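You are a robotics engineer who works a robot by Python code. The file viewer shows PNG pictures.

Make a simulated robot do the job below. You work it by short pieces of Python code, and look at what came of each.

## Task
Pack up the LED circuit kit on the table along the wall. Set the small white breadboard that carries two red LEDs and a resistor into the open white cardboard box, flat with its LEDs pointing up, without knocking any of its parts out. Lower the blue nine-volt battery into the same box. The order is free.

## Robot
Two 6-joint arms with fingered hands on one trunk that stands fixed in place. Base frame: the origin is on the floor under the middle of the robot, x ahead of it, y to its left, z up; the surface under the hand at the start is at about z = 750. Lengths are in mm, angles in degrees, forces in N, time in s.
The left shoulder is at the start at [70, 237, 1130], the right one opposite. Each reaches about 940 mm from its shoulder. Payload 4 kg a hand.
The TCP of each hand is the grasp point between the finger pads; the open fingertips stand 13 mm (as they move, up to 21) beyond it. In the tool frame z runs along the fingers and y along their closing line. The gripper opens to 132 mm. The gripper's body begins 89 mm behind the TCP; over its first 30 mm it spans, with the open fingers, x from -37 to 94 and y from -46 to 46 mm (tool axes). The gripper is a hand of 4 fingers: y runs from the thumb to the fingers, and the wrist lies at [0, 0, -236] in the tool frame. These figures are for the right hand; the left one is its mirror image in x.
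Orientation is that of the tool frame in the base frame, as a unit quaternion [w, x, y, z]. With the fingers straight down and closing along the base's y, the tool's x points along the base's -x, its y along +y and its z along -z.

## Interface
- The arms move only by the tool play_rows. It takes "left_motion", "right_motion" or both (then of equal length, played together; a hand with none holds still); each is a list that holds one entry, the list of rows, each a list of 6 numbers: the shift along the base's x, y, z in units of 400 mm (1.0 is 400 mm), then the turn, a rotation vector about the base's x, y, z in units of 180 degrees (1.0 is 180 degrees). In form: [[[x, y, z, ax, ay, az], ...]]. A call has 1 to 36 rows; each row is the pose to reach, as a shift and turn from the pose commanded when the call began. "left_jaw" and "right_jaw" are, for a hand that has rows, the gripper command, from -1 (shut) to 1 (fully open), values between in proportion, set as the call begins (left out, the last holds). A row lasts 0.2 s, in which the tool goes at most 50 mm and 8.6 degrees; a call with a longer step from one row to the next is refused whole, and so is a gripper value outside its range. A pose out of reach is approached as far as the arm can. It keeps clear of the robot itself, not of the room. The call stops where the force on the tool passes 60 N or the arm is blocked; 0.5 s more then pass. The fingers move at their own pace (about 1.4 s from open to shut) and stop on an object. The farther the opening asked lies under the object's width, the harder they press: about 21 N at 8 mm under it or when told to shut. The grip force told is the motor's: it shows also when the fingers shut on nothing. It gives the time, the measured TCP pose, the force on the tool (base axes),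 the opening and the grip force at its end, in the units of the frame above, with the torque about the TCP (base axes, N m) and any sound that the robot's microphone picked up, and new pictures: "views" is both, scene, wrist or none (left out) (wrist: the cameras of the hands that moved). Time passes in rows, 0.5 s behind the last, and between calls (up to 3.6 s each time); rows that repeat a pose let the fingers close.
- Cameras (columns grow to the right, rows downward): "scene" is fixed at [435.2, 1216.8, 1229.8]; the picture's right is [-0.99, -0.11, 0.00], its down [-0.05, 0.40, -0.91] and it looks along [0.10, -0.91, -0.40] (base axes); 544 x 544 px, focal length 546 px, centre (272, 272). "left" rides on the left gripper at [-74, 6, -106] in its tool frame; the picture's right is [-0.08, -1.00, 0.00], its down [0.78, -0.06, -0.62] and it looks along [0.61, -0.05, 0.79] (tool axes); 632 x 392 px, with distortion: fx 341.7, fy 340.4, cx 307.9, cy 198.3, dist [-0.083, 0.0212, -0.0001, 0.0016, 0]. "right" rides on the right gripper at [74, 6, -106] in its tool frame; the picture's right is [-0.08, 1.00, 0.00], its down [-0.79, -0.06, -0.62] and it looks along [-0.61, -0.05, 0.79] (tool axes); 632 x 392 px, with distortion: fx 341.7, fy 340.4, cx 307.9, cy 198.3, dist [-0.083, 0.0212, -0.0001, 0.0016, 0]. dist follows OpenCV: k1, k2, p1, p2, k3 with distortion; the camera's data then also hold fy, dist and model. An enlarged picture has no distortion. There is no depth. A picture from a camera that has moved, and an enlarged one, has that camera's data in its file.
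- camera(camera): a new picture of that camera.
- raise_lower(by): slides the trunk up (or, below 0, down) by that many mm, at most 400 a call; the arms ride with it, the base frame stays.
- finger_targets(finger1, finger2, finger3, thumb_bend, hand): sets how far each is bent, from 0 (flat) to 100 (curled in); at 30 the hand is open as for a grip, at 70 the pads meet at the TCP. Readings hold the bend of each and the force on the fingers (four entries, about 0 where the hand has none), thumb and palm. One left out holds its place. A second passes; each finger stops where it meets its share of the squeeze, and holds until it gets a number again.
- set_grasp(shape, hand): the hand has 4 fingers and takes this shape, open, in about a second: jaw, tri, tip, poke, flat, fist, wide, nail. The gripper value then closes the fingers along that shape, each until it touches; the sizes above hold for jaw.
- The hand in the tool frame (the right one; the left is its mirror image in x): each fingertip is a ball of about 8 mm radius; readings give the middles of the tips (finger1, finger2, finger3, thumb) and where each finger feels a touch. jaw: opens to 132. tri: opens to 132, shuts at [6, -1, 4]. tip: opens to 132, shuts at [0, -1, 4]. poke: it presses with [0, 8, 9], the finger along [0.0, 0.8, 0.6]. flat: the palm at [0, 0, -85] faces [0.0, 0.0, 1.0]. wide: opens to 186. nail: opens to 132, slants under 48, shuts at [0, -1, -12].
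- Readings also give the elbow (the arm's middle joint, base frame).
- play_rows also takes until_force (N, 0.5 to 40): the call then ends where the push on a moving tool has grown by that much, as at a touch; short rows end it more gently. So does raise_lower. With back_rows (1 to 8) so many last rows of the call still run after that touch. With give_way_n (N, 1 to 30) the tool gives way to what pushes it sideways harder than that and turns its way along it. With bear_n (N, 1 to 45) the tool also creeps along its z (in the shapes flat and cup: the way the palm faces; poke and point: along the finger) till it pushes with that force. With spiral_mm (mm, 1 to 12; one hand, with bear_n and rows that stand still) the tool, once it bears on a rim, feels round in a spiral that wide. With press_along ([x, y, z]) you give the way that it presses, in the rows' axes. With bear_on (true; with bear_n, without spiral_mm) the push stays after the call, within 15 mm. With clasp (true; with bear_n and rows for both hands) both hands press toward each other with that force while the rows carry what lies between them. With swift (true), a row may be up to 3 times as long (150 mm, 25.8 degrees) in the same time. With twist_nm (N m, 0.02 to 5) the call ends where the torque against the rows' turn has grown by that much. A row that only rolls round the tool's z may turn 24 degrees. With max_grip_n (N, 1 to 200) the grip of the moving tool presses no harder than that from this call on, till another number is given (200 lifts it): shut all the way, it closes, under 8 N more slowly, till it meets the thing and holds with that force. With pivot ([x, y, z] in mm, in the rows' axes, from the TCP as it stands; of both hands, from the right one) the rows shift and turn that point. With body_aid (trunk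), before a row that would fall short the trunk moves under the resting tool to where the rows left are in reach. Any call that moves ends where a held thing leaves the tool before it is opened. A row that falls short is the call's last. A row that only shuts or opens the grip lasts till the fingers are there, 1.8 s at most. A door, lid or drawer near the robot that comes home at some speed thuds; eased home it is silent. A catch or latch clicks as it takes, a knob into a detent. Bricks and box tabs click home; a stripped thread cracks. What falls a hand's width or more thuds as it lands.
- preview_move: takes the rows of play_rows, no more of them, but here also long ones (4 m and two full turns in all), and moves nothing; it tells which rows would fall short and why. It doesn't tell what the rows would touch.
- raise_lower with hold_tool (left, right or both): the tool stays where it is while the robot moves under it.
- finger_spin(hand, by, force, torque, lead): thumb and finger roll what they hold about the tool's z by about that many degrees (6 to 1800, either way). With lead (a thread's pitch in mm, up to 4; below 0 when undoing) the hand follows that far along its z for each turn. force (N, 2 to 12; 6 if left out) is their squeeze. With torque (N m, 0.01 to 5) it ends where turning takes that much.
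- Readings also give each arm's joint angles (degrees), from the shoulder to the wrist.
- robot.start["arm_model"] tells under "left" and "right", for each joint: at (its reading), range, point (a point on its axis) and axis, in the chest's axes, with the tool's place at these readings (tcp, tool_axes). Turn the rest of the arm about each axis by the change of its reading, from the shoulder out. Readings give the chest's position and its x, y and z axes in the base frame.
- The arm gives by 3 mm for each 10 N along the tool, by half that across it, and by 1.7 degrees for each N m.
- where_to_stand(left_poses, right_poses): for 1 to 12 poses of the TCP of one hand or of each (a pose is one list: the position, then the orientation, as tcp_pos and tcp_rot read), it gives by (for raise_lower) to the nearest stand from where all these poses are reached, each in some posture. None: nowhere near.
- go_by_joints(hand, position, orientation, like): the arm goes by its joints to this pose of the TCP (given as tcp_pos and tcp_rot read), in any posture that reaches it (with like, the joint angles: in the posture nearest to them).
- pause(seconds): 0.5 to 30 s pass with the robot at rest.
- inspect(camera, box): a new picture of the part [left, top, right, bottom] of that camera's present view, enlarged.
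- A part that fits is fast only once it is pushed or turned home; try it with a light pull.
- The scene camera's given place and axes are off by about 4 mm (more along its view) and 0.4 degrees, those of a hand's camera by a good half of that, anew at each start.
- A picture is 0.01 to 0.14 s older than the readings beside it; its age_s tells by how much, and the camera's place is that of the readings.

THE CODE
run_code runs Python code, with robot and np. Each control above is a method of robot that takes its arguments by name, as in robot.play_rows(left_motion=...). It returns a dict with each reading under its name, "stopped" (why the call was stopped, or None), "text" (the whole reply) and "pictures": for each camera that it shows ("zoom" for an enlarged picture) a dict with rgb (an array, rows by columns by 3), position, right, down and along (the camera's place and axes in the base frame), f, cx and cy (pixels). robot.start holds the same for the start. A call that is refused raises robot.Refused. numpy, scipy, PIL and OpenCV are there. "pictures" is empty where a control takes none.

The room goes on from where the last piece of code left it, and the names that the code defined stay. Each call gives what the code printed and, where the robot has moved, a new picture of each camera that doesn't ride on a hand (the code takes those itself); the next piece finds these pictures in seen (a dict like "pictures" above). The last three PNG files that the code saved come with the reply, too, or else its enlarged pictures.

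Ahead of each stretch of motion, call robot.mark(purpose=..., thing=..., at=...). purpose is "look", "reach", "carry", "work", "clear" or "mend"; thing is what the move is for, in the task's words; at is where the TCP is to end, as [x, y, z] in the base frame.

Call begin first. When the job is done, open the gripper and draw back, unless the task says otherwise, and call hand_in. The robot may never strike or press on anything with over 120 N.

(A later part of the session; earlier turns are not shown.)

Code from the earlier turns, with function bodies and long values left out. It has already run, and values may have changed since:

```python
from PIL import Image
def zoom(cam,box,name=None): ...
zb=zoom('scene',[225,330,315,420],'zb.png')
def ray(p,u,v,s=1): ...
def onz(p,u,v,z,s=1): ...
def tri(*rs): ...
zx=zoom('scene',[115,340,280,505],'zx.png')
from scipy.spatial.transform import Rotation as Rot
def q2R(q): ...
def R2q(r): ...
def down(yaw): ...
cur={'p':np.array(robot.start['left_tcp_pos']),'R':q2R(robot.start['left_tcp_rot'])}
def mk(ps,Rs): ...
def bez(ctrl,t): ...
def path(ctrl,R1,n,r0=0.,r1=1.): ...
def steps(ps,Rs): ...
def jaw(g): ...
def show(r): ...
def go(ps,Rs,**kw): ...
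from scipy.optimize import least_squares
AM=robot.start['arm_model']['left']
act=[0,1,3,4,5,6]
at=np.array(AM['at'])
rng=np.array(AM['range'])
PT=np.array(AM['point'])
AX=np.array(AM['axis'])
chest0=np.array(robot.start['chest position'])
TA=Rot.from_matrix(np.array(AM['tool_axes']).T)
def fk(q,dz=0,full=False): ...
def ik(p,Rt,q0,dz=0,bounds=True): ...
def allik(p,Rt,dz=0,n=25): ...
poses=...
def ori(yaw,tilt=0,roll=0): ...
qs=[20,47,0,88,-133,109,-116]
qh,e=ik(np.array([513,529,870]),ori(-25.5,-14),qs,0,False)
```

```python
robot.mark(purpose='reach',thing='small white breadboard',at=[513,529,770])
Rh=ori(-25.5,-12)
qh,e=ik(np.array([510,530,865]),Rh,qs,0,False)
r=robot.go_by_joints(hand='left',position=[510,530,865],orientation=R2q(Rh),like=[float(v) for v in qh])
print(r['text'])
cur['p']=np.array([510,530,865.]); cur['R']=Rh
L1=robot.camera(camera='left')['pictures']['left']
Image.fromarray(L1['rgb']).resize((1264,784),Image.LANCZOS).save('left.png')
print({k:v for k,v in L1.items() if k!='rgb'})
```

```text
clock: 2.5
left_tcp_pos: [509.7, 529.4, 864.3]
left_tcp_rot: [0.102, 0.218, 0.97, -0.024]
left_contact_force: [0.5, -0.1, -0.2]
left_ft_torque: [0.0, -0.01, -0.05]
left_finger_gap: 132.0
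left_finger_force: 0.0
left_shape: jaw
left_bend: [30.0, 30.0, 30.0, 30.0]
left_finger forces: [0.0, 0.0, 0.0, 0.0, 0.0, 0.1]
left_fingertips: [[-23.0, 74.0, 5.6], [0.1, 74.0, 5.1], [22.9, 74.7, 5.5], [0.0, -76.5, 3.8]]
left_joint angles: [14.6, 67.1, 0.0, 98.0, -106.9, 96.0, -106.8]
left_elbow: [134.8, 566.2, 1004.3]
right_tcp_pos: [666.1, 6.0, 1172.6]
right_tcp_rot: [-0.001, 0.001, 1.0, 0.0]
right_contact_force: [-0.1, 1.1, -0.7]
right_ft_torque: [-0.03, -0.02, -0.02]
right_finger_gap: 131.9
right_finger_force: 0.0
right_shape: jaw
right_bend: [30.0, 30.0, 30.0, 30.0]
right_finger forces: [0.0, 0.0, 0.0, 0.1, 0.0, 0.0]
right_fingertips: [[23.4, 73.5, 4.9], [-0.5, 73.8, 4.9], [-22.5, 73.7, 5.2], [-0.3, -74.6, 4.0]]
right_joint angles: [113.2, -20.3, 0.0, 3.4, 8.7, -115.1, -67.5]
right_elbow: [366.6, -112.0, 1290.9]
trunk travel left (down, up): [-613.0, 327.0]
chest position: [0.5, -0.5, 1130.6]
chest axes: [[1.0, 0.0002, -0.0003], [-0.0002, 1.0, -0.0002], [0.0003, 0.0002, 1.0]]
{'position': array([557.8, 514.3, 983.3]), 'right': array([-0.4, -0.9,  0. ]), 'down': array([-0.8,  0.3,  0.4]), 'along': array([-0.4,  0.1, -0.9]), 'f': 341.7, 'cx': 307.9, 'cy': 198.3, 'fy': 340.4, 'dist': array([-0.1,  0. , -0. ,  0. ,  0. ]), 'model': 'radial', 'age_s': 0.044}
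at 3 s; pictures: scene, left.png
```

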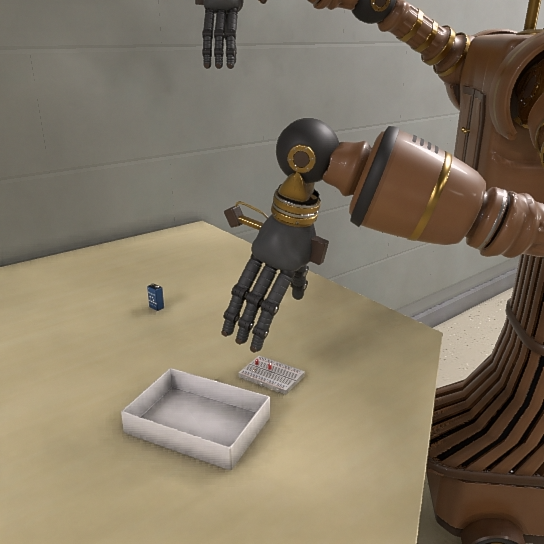

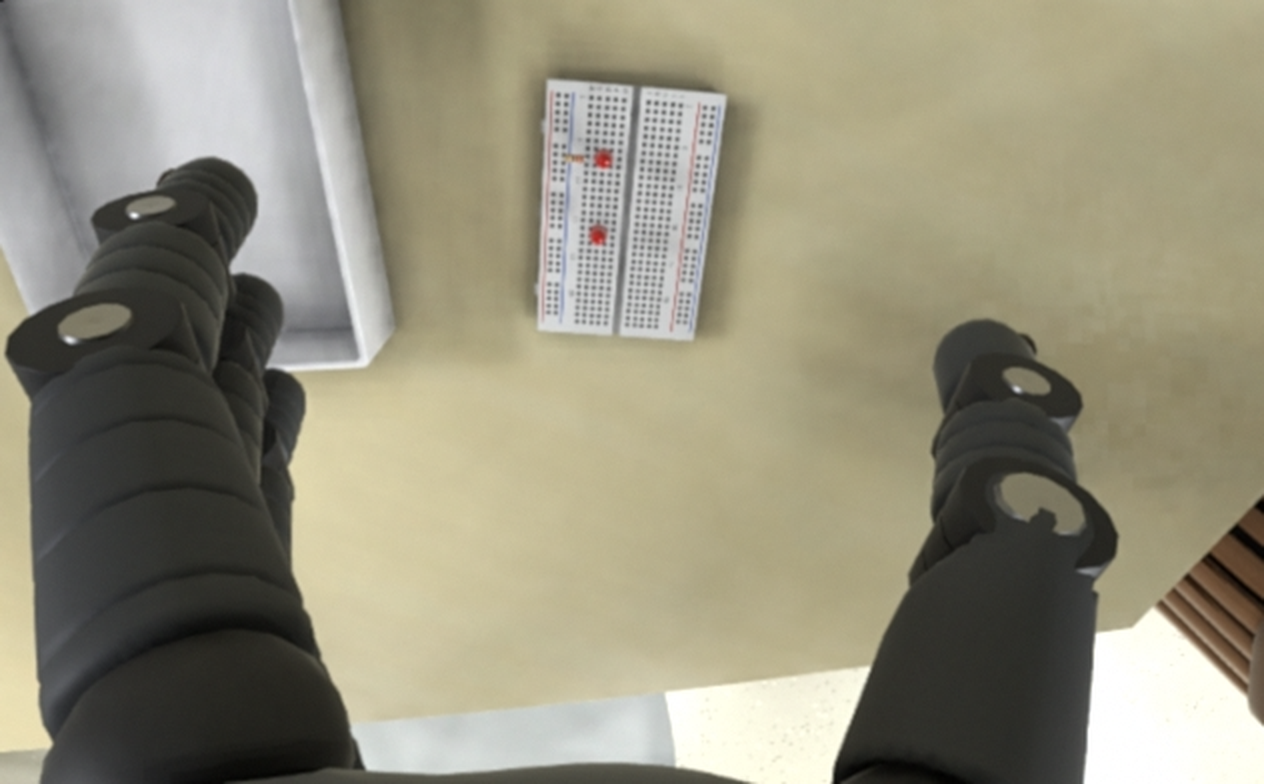

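```python
z1=zoom('left',[220,25,420,185],'z1.png')
z2=zoom('left',[0,0,260,200],'z2.png')
print(z1['rgb'].shape,z2['rgb'].shape)
```

```text
(389, 632, 3) (389, 632, 3)
at 3 s; pictures: z1.png, z2.png
```

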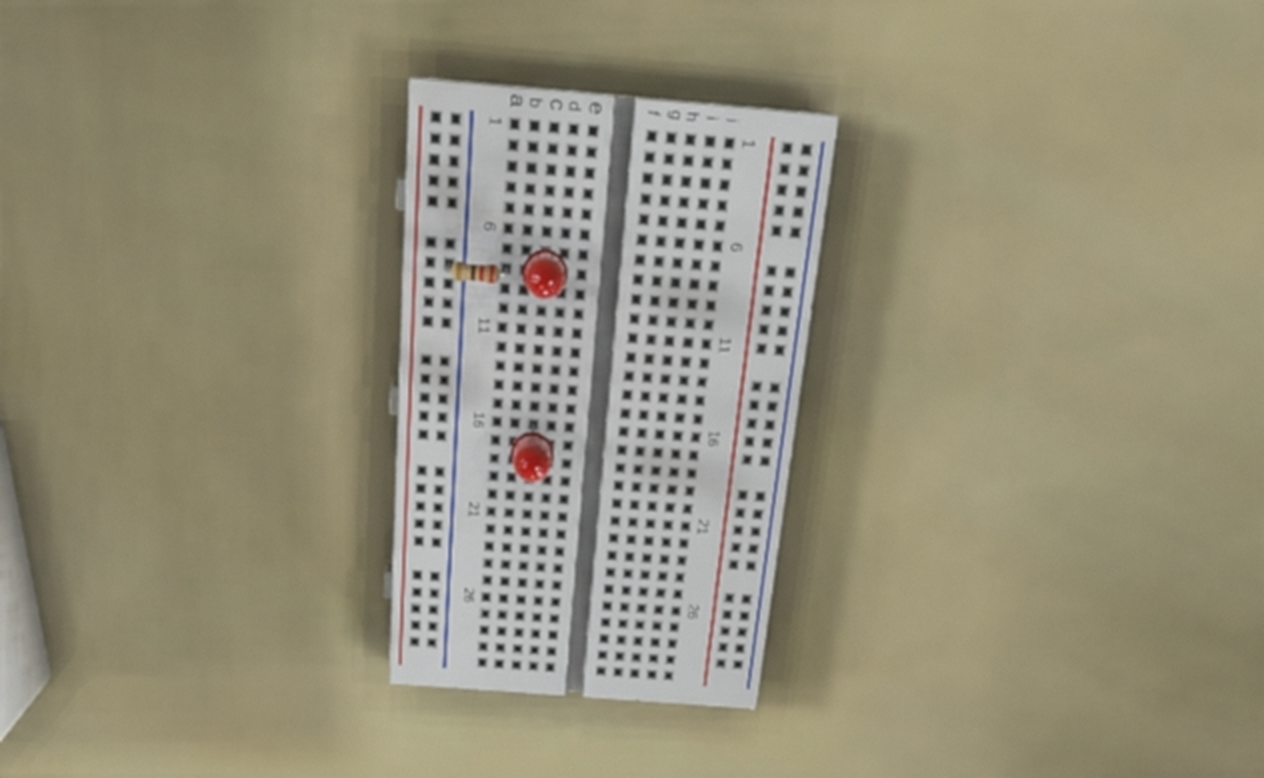

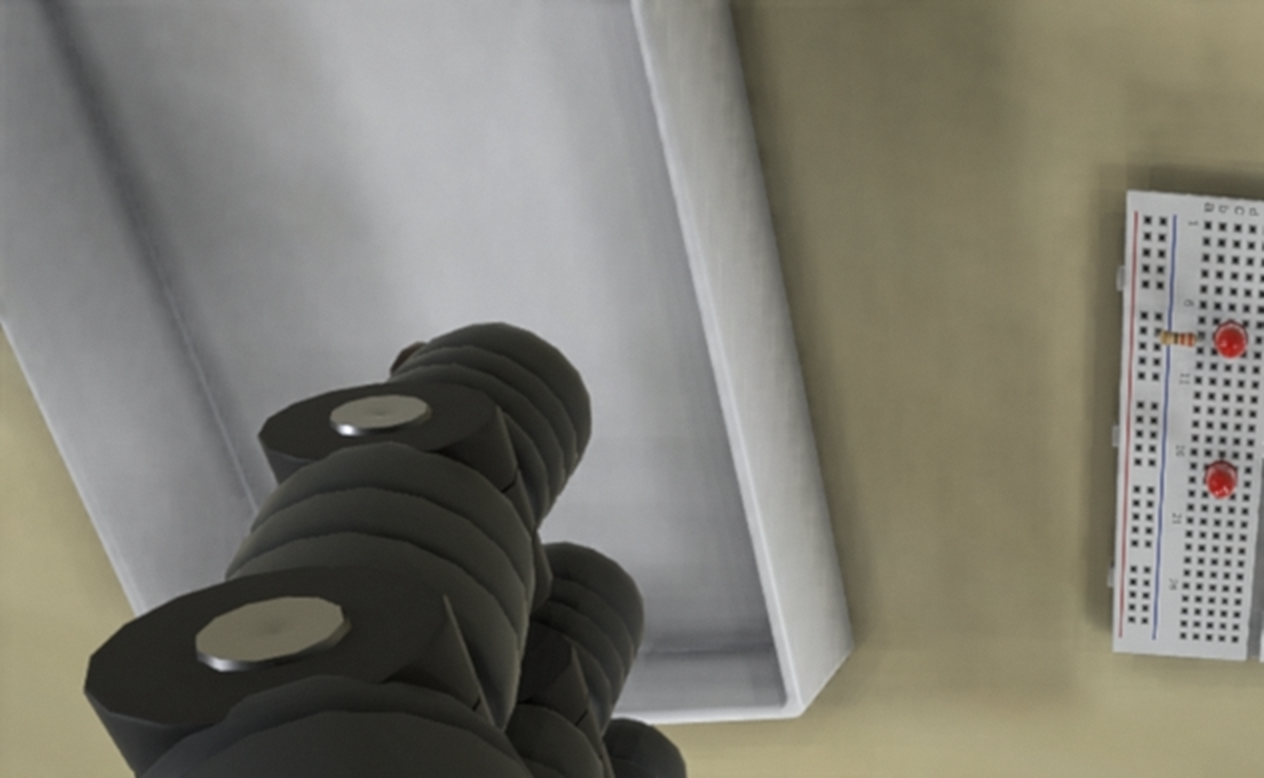

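```python
S=((164,517),(736,728),(962,503),(410,311)); H=((410,78),(391,683),(755,709),(838,116))
for s,h in zip(S,H): print(tri(ray(zb,*s,2),ray(z1,*h,2)))
for Z in (757,758.5):
    t=np.array([onz(z1,*h,Z,2) for h in H]); print(Z,t,t.mean(0),[round(np.linalg.norm(t[i]-t[i-1]),1) for i in range(4)])
    d=t[0]-t[1]+t[3]-t[2]; print(np.degrees(np.arctan2(d[1],d[0])))
print('box top',tri(ray(zx,1024,375,2),ray(z2,803,717,2)),'bottom',tri(ray(zx,1022,513,2),ray(z2,853,650,2)))
for Z in (785,):
    print('near wall inner',[onz(z2,*h,Z,2) for h in ((631,0),(786,705))],'outer',[onz(z2,*h,Z,2) for h in ((642,0),(803,717))])
    print('far wall',[onz(z2,*h,Z,2) for h in ((0,322),(133,612))])
    print('scene',[onz(zx,*q,Z,2) for q in ((39,470),(762,716),(1024,375),(366,185))])
    print('scene inner',[onz(zx,*q,Z,2) for q in ((57,468),(755,703),(1008,377),(367,194))])
```

```text
(array([562.4, 530.2, 754.9]), [1.0, 1.0])
(array([487.7, 565.7, 754.8]), [0.6, 0.6])
(array([463.6, 516. , 755.1]), [0.5, 0.5])
(array([538.2, 480.2, 755.4]), [0.8, 0.8])
757 [[561.4 529.9 757. ]
 [487.7 565.1 757. ]
 [463.8 515.8 757. ]
 [537.6 480.3 757. ]] [512.7 522.8 757. ] [np.float64(55.0), np.float64(81.7), np.float64(54.8), np.float64(81.9)]
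-25.631770366699303
758.5 [[561.4 529.8 758.5]
 [488.2 564.8 758.5]
 [464.5 515.8 758.5]
 [537.8 480.5 758.5]] [513.  522.7 758.5] [np.float64(54.6), np.float64(81.1), np.float64(54.4), np.float64(81.3)]
-25.631770366699357
box top (array([504.4, 616.9, 779.7]), [0.6, 0.6]) bottom (array([504.6, 617.3, 745.1]), [0.8, 0.8])
near wall inner [array([606.8, 581.8, 785. ]), array([508.2, 615.7, 785. ])] outer [array([606.3, 580.4, 785. ]), array([505.1, 614.1, 785. ])]
far wall [array([605.1, 692.2, 785. ]), array([562.2, 706.9, 785. ])]
scene [array([690.4, 675.4, 785. ]), array([538.8, 726.9, 785. ]), array([504.1, 624.2, 785. ]), array([654.8, 573. , 785. ])]
scene inner [array([687.1, 674.4, 785. ]), array([540.7, 723.8, 785. ]), array([507.3, 625.2, 785. ]), array([653.6, 576.4, 785. ])]
at 3 s; pictures: none, as the robot has not moved
```

```python
Rg=down(-25.6)
ps,Rs=path([[512.6,523.3,820],[512.6,523.3,785]],Rg,6)
print(steps(ps,Rs)); pv=robot.preview_move(left_motion=mk(ps,Rs)); print(pv['text'])
if 'short' not in pv['text'].split('\n')[0] or 'no row' in pv['text']:
    r=go(ps,Rs,left_jaw=jaw(72),views='wrist')
    L2=r['pictures']['left']; Image.fromarray(L2['rgb']).resize((1264,784),Image.LANCZOS).save('left.png')
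    zs=zoom('scene',[205,270,345,410],'zs.png')
```

```text
(np.float64(20.100080228683733), np.float64(2.500086486517522))
every row is in reach
left fingertips at the last pose, as now bent (base frame): [[565.0, 580.0, 780.0], [545.0, 590.0, 780.0], [524.0, 600.0, 780.0], [480.0, 455.0, 781.0]]
clock: 4.2
left_tcp_pos: [512.6, 523.6, 785.0]
left_tcp_rot: [0.001, 0.222, 0.975, -0.003]
left_contact_force: [0.1, 0.4, 0.3]
left_ft_torque: [-0.02, -0.02, -0.02]
left_finger_gap: 72.5
left_finger_force: 0.0
left_shape: jaw
left_bend: [49.0, 49.0, 49.0, 47.0]
left_finger forces: [0.1, 0.0, 0.1, 0.1, 0.0, 0.1]
left_fingertips: [[-23.0, 42.1, 5.3], [0.1, 41.7, 5.1], [22.5, 42.2, 4.7], [0.5, -46.7, 4.0]]
left_joint angles: [21.2, 47.7, 0.0, 90.0, -132.0, 111.3, -115.4]
left_elbow: [187.3, 501.1, 916.2]
right_tcp_pos: [666.4, 6.0, 1172.5]
right_tcp_rot: [-0.001, 0.001, 1.0, 0.0]
right_contact_force: [-0.2, 0.3, -0.5]
right_ft_torque: [-0.03, 0.0, 0.0]
right_finger_gap: 131.9
right_finger_force: 0.0
right_shape: jaw
right_bend: [30.0, 30.0, 30.0, 30.0]
right_finger forces: [0.1, 0.1, 0.0, 0.0, 0.1, 0.0]
right_fingertips: [[23.4, 73.5, 4.9], [-0.5, 73.8, 4.9], [-22.5, 73.7, 5.2], [-0.3, -74.6, 4.0]]
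right_joint angles: [113.2, -20.3, 0.0, 3.4, 8.7, -115.1, -67.5]
right_elbow: [366.6, -112.0, 1290.9]
left joints allow a turn about the tool's z of: [50.0, -280.0]
trunk travel left (down, up): [-613.0, 327.0]
chest position: [0.7, -0.5, 1130.6]
chest axes: [[1.0, 0.0002, -0.0005], [-0.0002, 1.0, -0.0001], [0.0005, 0.0001, 1.0]]
at 4 s; pictures: scene, left.png, zs.png
```

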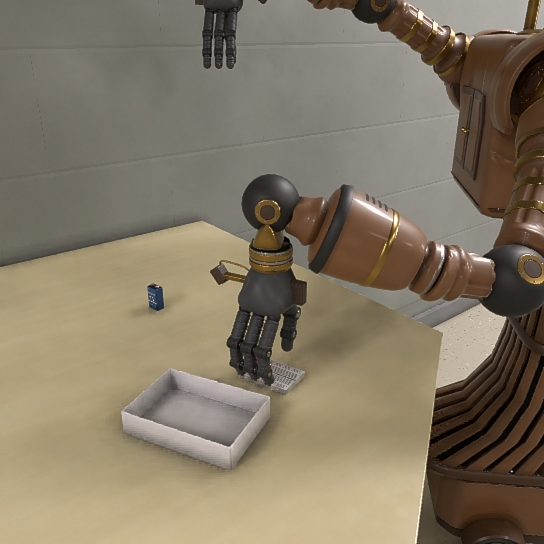

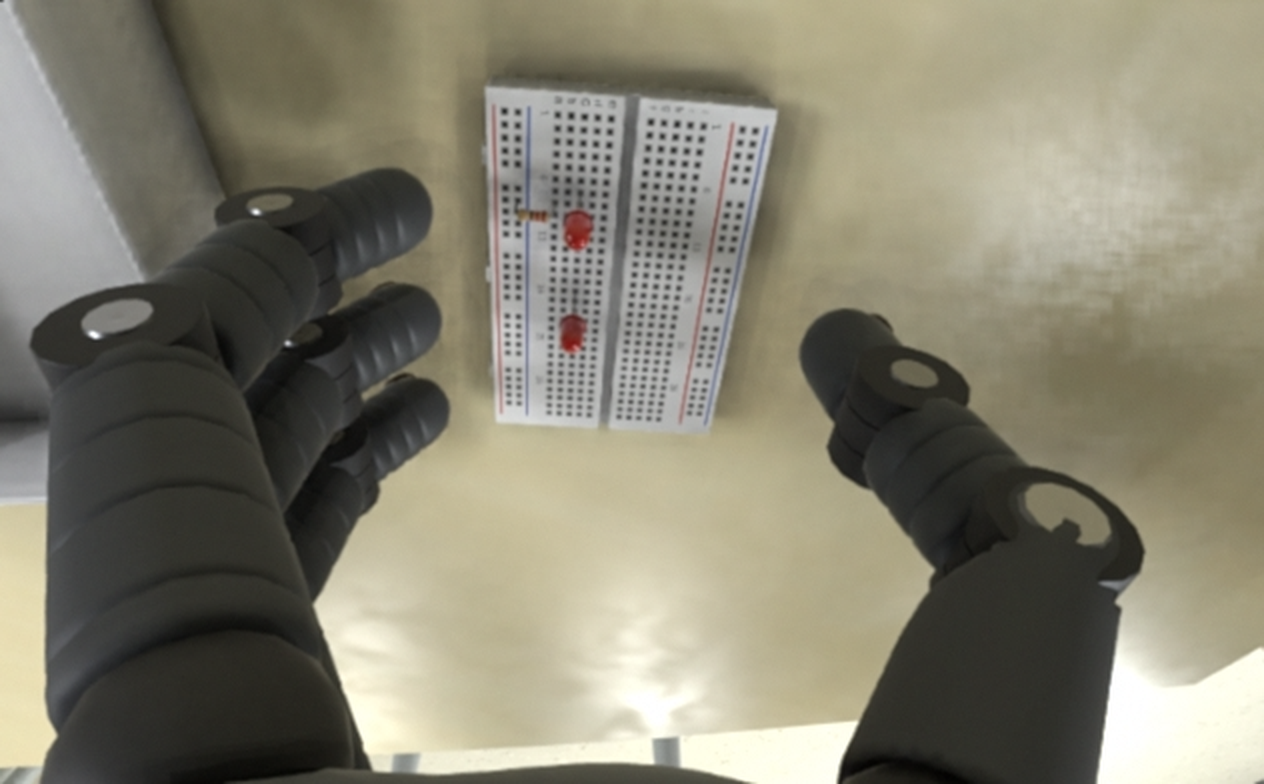

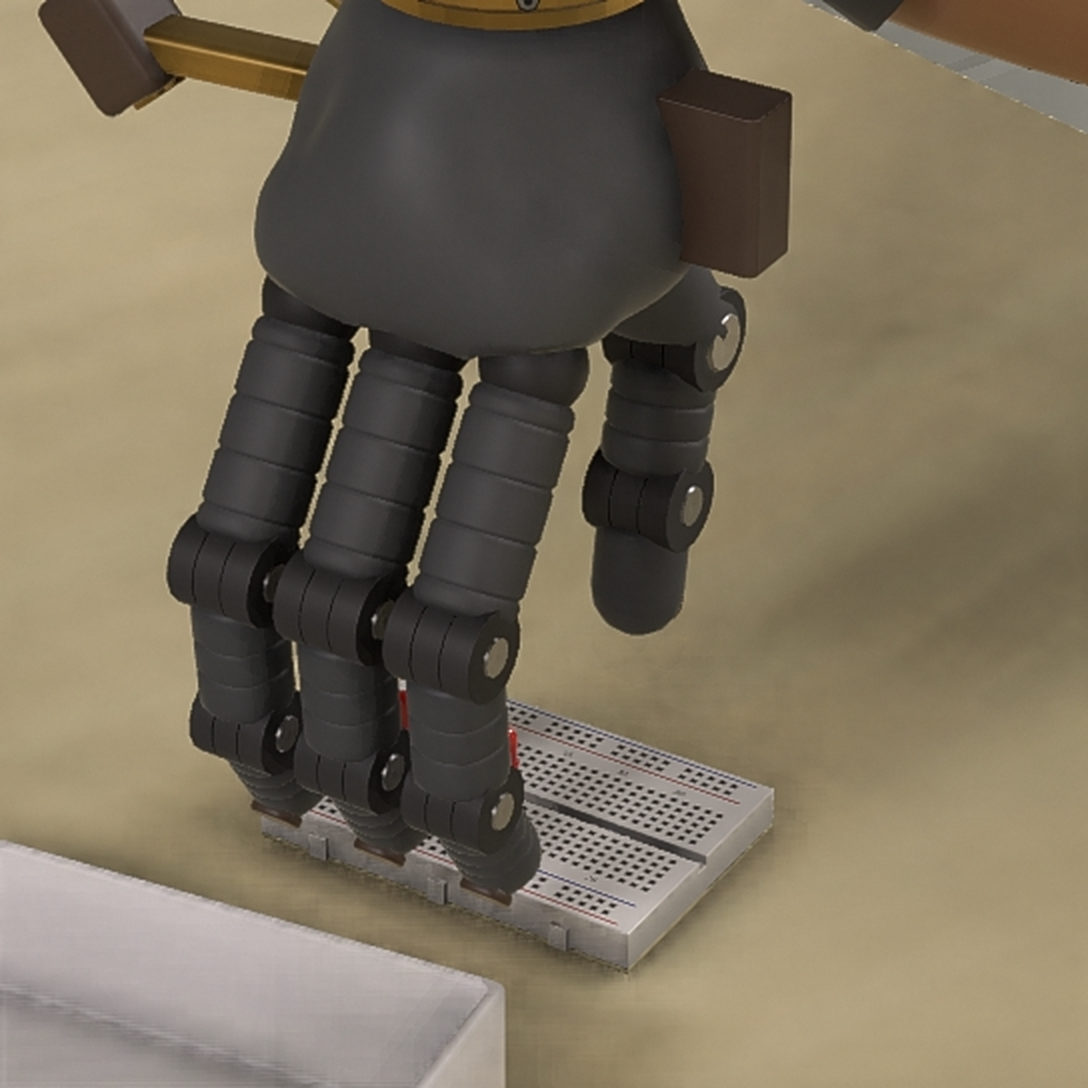

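```python
def tool_on_x(p,u,v,x,r,s=2):
    o,d=ray(p,u,v,s); Rt=q2R(r['left_tcp_rot']); o=Rt.inv().apply(o-np.array(r['left_tcp_pos'])); d=Rt.inv().apply(d)
    return o+d*(x-o[0])/d[0]
def totool(P,r): return q2R(r['left_tcp_rot']).inv().apply(np.array(P)-np.array(r['left_tcp_pos']))
for n,uv,x in (('f tip',(392,208),-23),('f dip',(270,203),-31.5),('f dip out',(215,213),-31),('f pip',(117,318),-32.5),('f pip out',(31,343),-32),('t tip',(843,352),0),('t dip',(914,373),-9.5),('t dip out',(969,392),-9),('t pip',(1066,510),-10.5),('t pip out',(1143,555),-10)):
    print(n,tool_on_x(L2,*uv,x,r))
for uv in ((503,810),(496,657),(692,505),(724,340)):
    print(tool_on_x(zs,*uv,31.5 if uv[0]<600 else 9.5,r))
H2=((486,86),(497,422),(709,432),(778,109))
for h,h2 in zip(H,H2): print(tri(ray(z1,*h,2),ray(L2,*h2,2)))
t=np.array([onz(L2,*h,755.5,2) for h in H2]); print(t,t.mean(0),[round(np.linalg.norm(t[i]-t[i-1]),1) for i in range(4)]); print(totool(t,r))
```

```text
f tip [-23.   43.4   9. ]
f dip [-31.5  55.4 -11. ]
f dip out [-31.   62.2 -14.4]
f pip [-32.5  58.1 -45.2]
f pip out [-32.   64.8 -50. ]
t tip [  0.  -44.1   7.2]
t dip [ -9.5 -48.7 -12.4]
t dip out [ -9.  -57.4 -16.2]
t pip [-10.5 -59.1 -44.3]
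t pip out [-10.  -66.6 -51.4]
[ 31.5  57.2 -11.8]
[ 31.5  59.4 -44.9]
[  9.5 -48.  -14.3]
[  9.5 -59.6 -46.2]
(array([561.9, 530. , 763.9]), [0.8, 0.8])
(array([489.4, 565.1, 760.5]), [1.0, 1.0])
(array([464.4, 516.9, 757.5]), [1.1, 1.1])
(array([537.8, 481.6, 757.9]), [1.2, 1.2])
[[561.2 532.7 755.5]
 [486.4 568.4 755.5]
 [463.1 518.2 755.5]
 [537.2 482.5 755.5]] [512.  525.4 755.5] [np.float64(55.6), np.float64(82.9), np.float64(55.4), np.float64(82.3)]
[[-39.8  29.4  29.5]
 [ 43.1  29.2  29.2]
 [ 42.4 -26.2  29.5]
 [-39.9 -26.3  29.8]]
at 4 s; pictures: none, as the robot has not moved
```

```python
g=np.array([512.6,523.3,0])+Rg.apply([0.5,2,0]); g[2]=0
zs_=[779,773,768,764,761.5,759.5,758,756.5,755]
r=go([g+[0,0,z] for z in zs_],[Rg]*len(zs_),until_force=2.5,views='wrist')
L3=r['pictures']['left']; Image.fromarray(L3['rgb']).resize((1264,784),Image.LANCZOS).save('left.png')
zs=zoom('scene',[225,315,325,415],'zs.png')
```

```text
clock: 5.9
left_tcp_pos: [512.6, 525.2, 764.5]
left_tcp_rot: [0.0, 0.221, 0.975, -0.002]
left_contact_force: [-0.4, 0.0, -0.1]
left_ft_torque: [0.04, 0.02, -0.02]
left_finger_gap: 72.2
left_finger_force: 0.0
left_shape: jaw
left_bend: [48.0, 48.0, 48.0, 48.0]
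left_finger forces: [0.1, 0.0, 0.1, 0.0, 0.0, 0.1]
left_fingertips: [[-23.8, 44.3, 4.7], [0.6, 44.7, 4.8], [22.9, 43.8, 5.6], [0.0, -46.0, 3.9]]
left_joint angles: [20.1, 46.7, 0.0, 88.6, -133.4, 109.1, -116.6]
left_elbow: [184.8, 497.0, 911.5]
right_tcp_pos: [666.2, 6.0, 1172.5]
right_tcp_rot: [-0.001, 0.001, 1.0, 0.0]
right_contact_force: [1.0, 0.2, 0.1]
right_ft_torque: [-0.03, 0.02, 0.01]
right_finger_gap: 131.9
right_finger_force: 0.1
right_shape: jaw
right_bend: [30.0, 30.0, 30.0, 30.0]
right_finger forces: [0.0, 0.0, 0.0, 0.1, 0.1, 0.0]
right_fingertips: [[23.4, 73.5, 4.9], [-0.5, 73.8, 4.9], [-22.5, 73.7, 5.2], [-0.3, -74.6, 4.0]]
right_joint angles: [113.3, -20.3, 0.0, 3.4, 8.7, -115.1, -67.5]
right_elbow: [366.6, -112.0, 1290.9]
left joints allow a turn about the tool's z of: [50.0, -280.0]
trunk travel left (down, up): [-613.0, 327.0]
chest position: [0.5, -0.5, 1130.6]
chest axes: [[1.0, 0.0002, -0.0004], [-0.0002, 1.0, -0.0001], [0.0004, 0.0001, 1.0]]
stopped in row 6 (left hand): the force on the tool changed by as much as was asked; the commanded pose now lies on the row's line, as far along as the tool got
at 6 s; pictures: scene, left.png, zs.png
```

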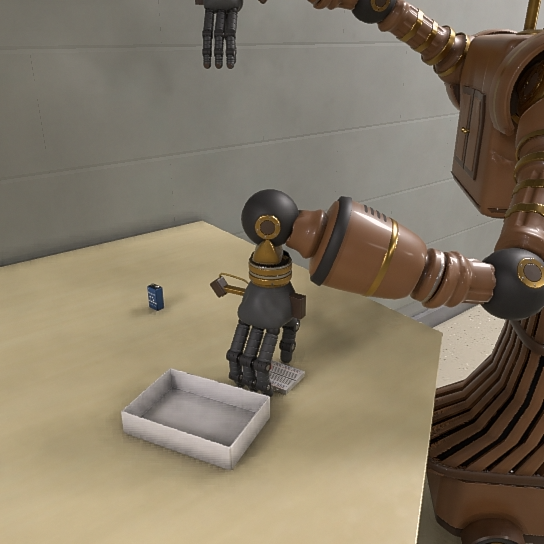

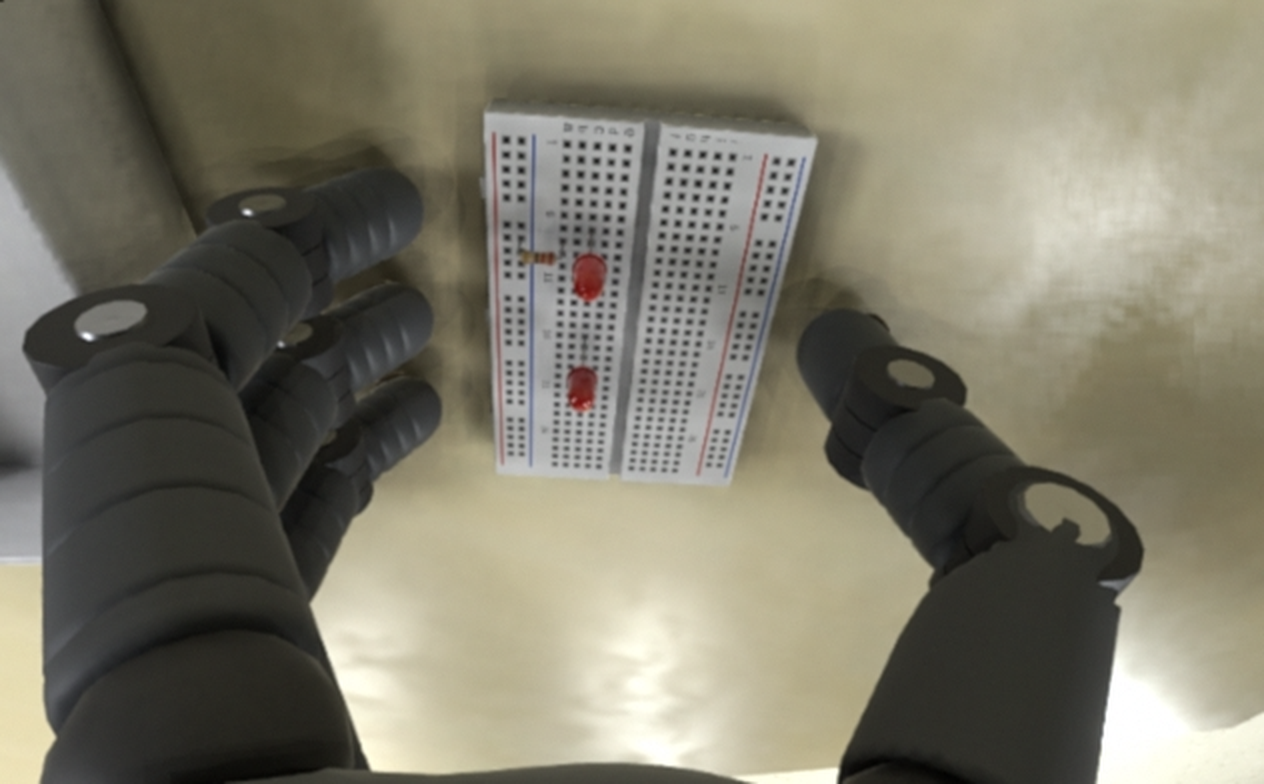

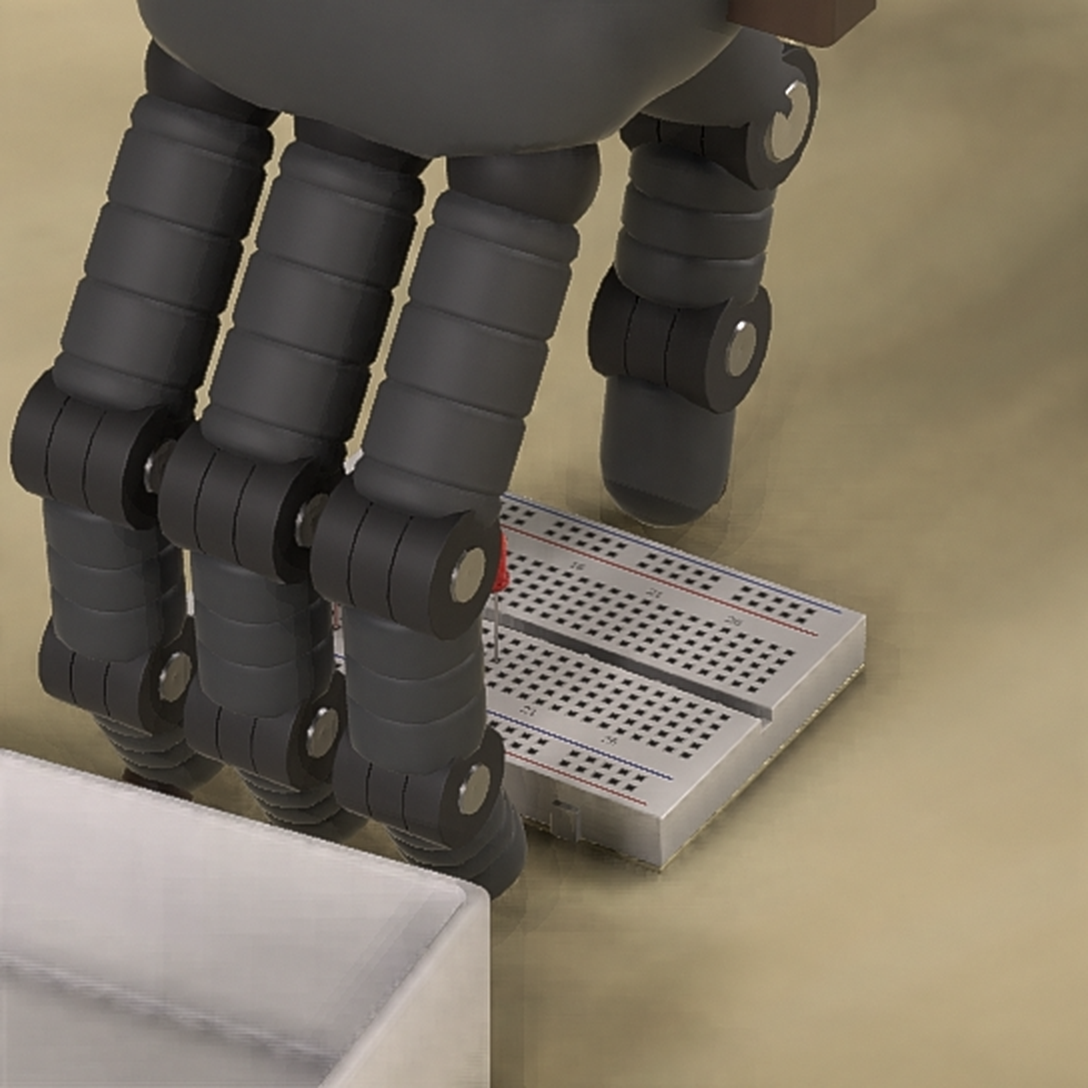

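```python
p=cur['p']+[0,0,-0.8]
r=go([p]*5,[cur['R']]*5,left_jaw=-1,max_grip_n=10,views='wrist')
L3=r['pictures']['left']; Image.fromarray(L3['rgb']).resize((1264,784),Image.LANCZOS).save('left.png')
zs=zoom('scene',[225,315,325,415],'zs.png')
```

```text
clock: 8.1
left_tcp_pos: [513.0, 525.0, 764.5]
left_tcp_rot: [0.0, 0.221, 0.975, -0.003]
left_contact_force: [0.4, -0.3, 1.8]
left_mean force: [-0.41, -0.5, 1.56]
left_ft_torque: [-0.05, 0.02, 0.01]
left_finger_gap: 50.1
left_finger_force: 9.9
left_shape: jaw
left_bend: [55.0, 55.0, 55.0, 54.0]
left_finger forces: [3.0, 2.8, 2.8, 0.1, 8.9, 0.0]
left_fingertips: [[-22.9, 32.7, 5.3], [-0.2, 33.0, 5.4], [22.9, 33.2, 5.4], [-0.2, -35.9, 4.1]]
left_touch: [[-23.4, 25.9, 6.0], [-0.3, 26.5, 6.3], [22.8, 26.3, 6.2], [0.1, -28.9, 5.7]]
left_joint angles: [20.2, 46.6, 0.0, 88.3, -133.4, 109.2, -116.7]
left_elbow: [184.7, 497.1, 908.6]
right_tcp_pos: [666.0, 5.8, 1172.7]
right_tcp_rot: [-0.001, 0.001, 1.0, 0.0]
right_contact_force: [-0.5, 0.2, 0.2]
right_mean force: [-0.12, -0.13, 0.22]
right_ft_torque: [0.0, -0.01, 0.01]
right_finger_gap: 131.9
right_finger_force: 0.0
right_shape: jaw
right_bend: [30.0, 30.0, 30.0, 30.0]
right_finger forces: [0.0, 0.1, 0.0, 0.0, 0.0, 0.0]
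right_fingertips: [[23.4, 73.5, 4.9], [-0.5, 73.8, 4.9], [-22.5, 73.7, 5.2], [-0.3, -74.6, 4.0]]
right_joint angles: [113.3, -20.3, 0.0, 3.4, 8.7, -115.1, -67.5]
right_elbow: [366.6, -112.0, 1290.9]
left joints allow a turn about the tool's z of: [50.0, -280.0]
trunk travel left (down, up): [-613.0, 327.0]
chest position: [0.3, -0.7, 1130.6]
chest axes: [[1.0, 0.0002, -0.0002], [-0.0002, 1.0, 0.0], [0.0002, 0.0, 1.0]]
at 8 s; pictures: scene, left.png, zs.png
```

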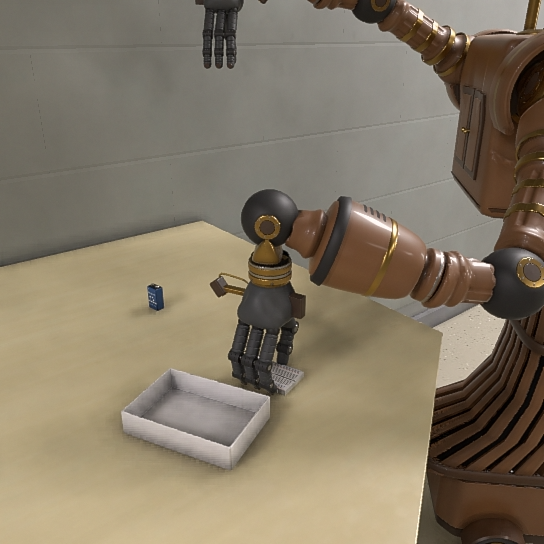

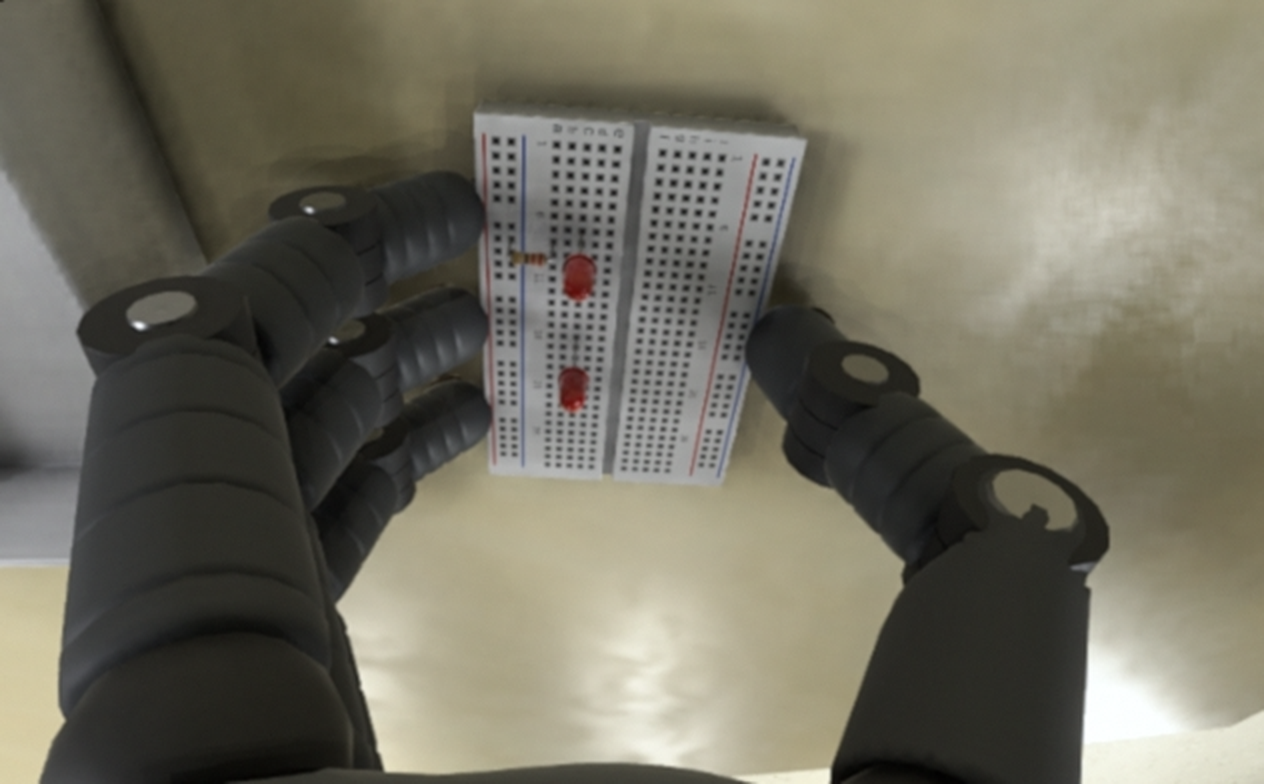

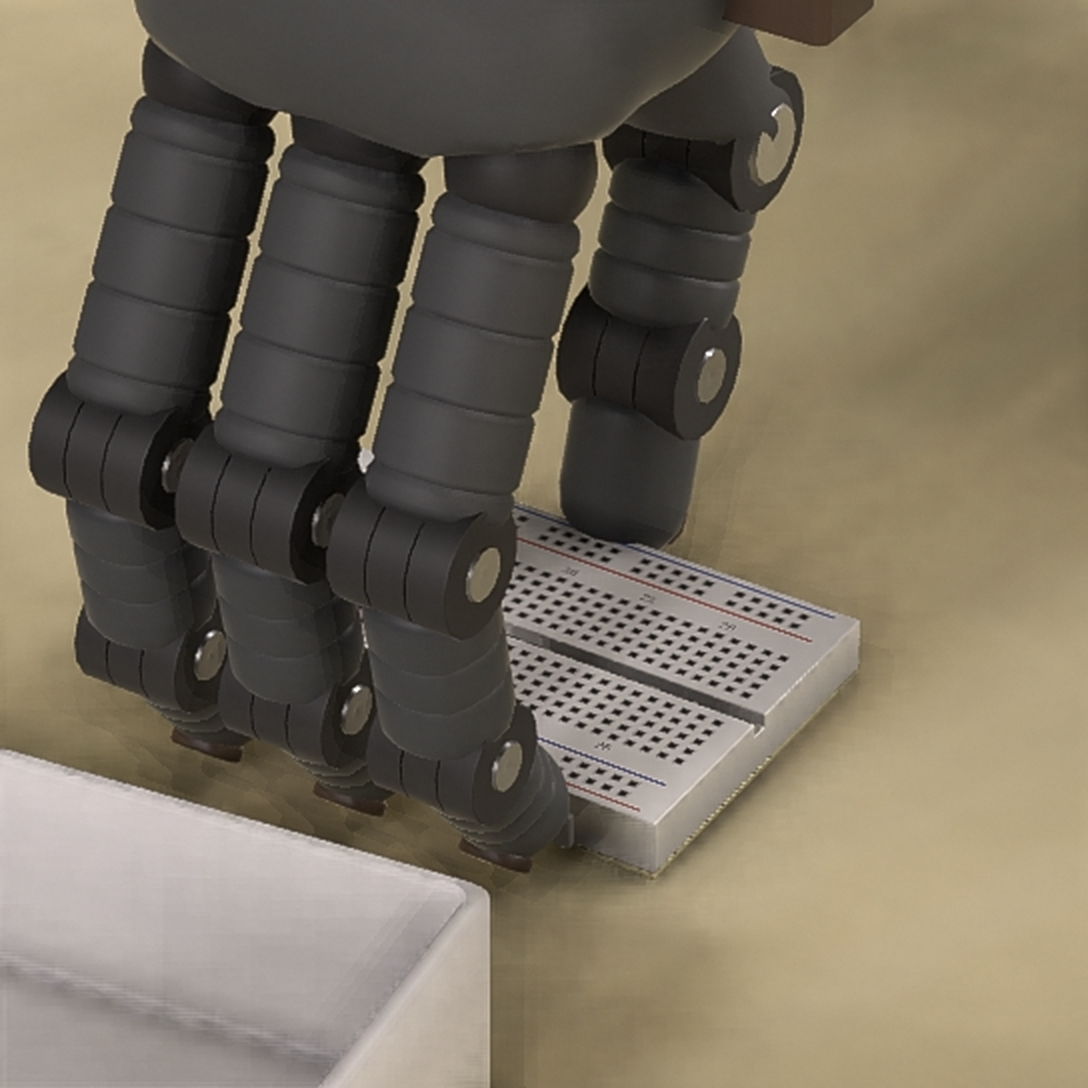

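```python
BC=np.array([596.7,643.,0]); U=np.array([np.cos(np.radians(-18.7)),np.sin(np.radians(-18.7)),0]); V=np.array([-U[1],U[0],0])
Rp=down(71.3); P1=BC-8*U+[0,0,812]
ps,Rs=path([[513,525,822],[522,535,826],P1+[-10,-15,22],P1],Rp,18,r0=0.1,r1=1.0)
print(steps(ps,Rs))
q=np.array(r['left_joint angles'])
low=np.array([[x,y,14.5] for x in(-42,42) for y in(-30,28)]+[[x,42,14] for x in(-31,0,31)]+[[x,59,-2] for x in(-31,0,31)]+[[0,-45,14]])
for p,Rr in zip(ps,Rs):
    q,e=ik(p,Rr,q,0,False); W=Rr.apply(low)+p; uv=np.c_[(W-BC)@U,(W-BC)@V]
    dxy=np.linalg.norm(np.maximum(np.abs(uv)-[80,54],0),axis=1); dz=np.maximum(W[:,2]-786,0)
    print(p,q,'clear',round(np.hypot(dxy,dz).min(),1))
print(robot.preview_move(left_motion=mk(ps,Rs))['text'])
```

```text
(np.float64(15.98434354119099), np.float64(7.662588142545246))
[512.6 525.2 765.1] [  19.9   46.8    0.    88.7 -133.3  109.1 -116.4] clear 22.3
[512.7 525.2 769.3] [  20.2   47.     0.    89.  -133.   109.6 -115.6] clear 22.5
[512.9 525.4 776. ] [  20.7   47.3    0.    89.3 -132.6  110.3 -111.8] clear 23.9
[513.5 526.2 785.2] [  21.5   47.7    0.    89.6 -132.1  111.3 -107.1] clear 23.4
[515.3 528.5 796.1] [  22.8   48.1    0.    89.4 -131.8  112.4 -101.8] clear 21.7
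[519.3 534.2 807.2] [  24.7   48.2    0.    88.3 -132.1  113.5  -96.7] clear 24.8
[525.8 544.1 815.5] [  27.1   48.     0.    85.8 -133.3  114.3  -92. ] clear 19.7
[533.7 556.4 820.6] [  29.8   47.5    0.    82.4 -135.1  114.5  -87.6] clear 20.5
[542.  569.7 823.5] [  32.5   46.8    0.    78.4 -137.4  114.3  -83.2] clear 22.9
[550.4 583.2 824.9] [  35.4   46.1    0.    74.1 -140.   113.7  -78.7] clear 24.3
[558.6 596.4 825.2] [  38.3   45.3    0.    69.6 -142.6  112.9  -74.2] clear 24.6
[566.2 608.7 824.6] [  41.1   44.5    0.    65.  -145.3  111.7  -69.8] clear 24.0
[573.1 619.9 823.2] [  43.9   43.8    0.    60.5 -147.8  110.4  -65.4] clear 22.7
[578.9 629.4 821.1] [  46.4   43.2    0.    56.3 -150.   108.9  -61.2] clear 20.6
[583.6 636.8 818.5] [  48.4   42.7    0.    52.6 -151.9  107.4  -57.2] clear 18.0
[586.8 642.  815.6] [  50.    42.3    0.    49.8 -153.2  106.2  -53.3] clear 15.0
[588.6 644.8 813. ] [  50.8   42.     0.    48.2 -153.9  105.3  -49.7] clear 12.5
[589.1 645.6 812. ] [  51.    42.     0.    47.7 -154.2  105.   -46.5] clear 11.5
every row is in reach
left fingertips at the last pose, as now bent (base frame): [[566.0, 678.0, 807.0], [558.0, 656.0, 807.0], [551.0, 635.0, 807.0], [624.0, 634.0, 808.0]]
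at 8 s; pictures: scene
```

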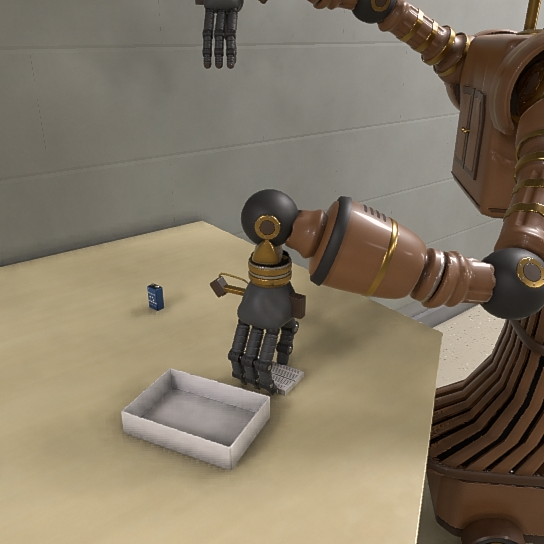

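```python
robot.mark(purpose='carry',thing='small white breadboard',at=[589,646,767])
r=go(ps,Rs,views='wrist')
L4=robot.camera(camera='left')['pictures']['left']; Image.fromarray(L4['rgb']).resize((1264,784),Image.LANCZOS).save('left.png')
zs=zoom('scene',[105,310,295,500],'zs.png')
```

```text
clock: 12.0
left_tcp_pos: [590.4, 646.1, 812.3]
left_tcp_rot: [0.0, -0.582, 0.814, 0.003]
left_contact_force: [0.2, -0.6, -0.4]
left_ft_torque: [0.02, -0.01, 0.02]
left_finger_gap: 41.6
left_finger_force: 9.9
left_shape: jaw
left_bend: [58.0, 58.0, 58.0, 57.0]
left_finger forces: [2.5, 2.3, 2.5, 0.0, 7.7, 0.0]
left_fingertips: [[-23.0, 28.6, 4.8], [0.1, 27.4, 5.0], [22.9, 27.4, 5.5], [-0.2, -30.2, 2.8]]
left_touch: [[-23.2, 22.3, 6.7], [-0.1, 21.6, 6.2], [22.7, 22.3, 6.3], [0.0, -33.5, 14.6]]
left_joint angles: [51.3, 41.7, 0.0, 47.5, -154.8, 105.2, -46.7]
left_elbow: [296.3, 473.3, 988.7]
right_tcp_pos: [666.4, 5.9, 1172.4]
right_tcp_rot: [-0.001, 0.001, 1.0, 0.0]
right_contact_force: [-0.1, 0.4, 0.6]
right_ft_torque: [-0.02, 0.02, -0.01]
right_finger_gap: 131.9
right_finger_force: 0.1
right_shape: jaw
right_bend: [30.0, 30.0, 30.0, 30.0]
right_finger forces: [0.1, 0.1, 0.1, 0.1, 0.0, 0.1]
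right_fingertips: [[23.4, 73.5, 4.9], [-0.5, 73.8, 4.9], [-22.5, 73.7, 5.2], [-0.3, -74.6, 4.0]]
right_joint angles: [113.2, -20.3, 0.0, 3.4, 8.7, -115.1, -67.5]
right_elbow: [366.6, -112.0, 1290.9]
left joints allow a turn about the tool's z of: [120.0, -210.0]
trunk travel left (down, up): [-613.0, 327.0]
chest position: [0.7, -0.6, 1130.6]
chest axes: [[1.0, 0.0002, -0.0006], [-0.0002, 1.0, -0.0001], [0.0006, 0.0001, 1.0]]
at 12 s; pictures: scene, left.png, zs.png
```

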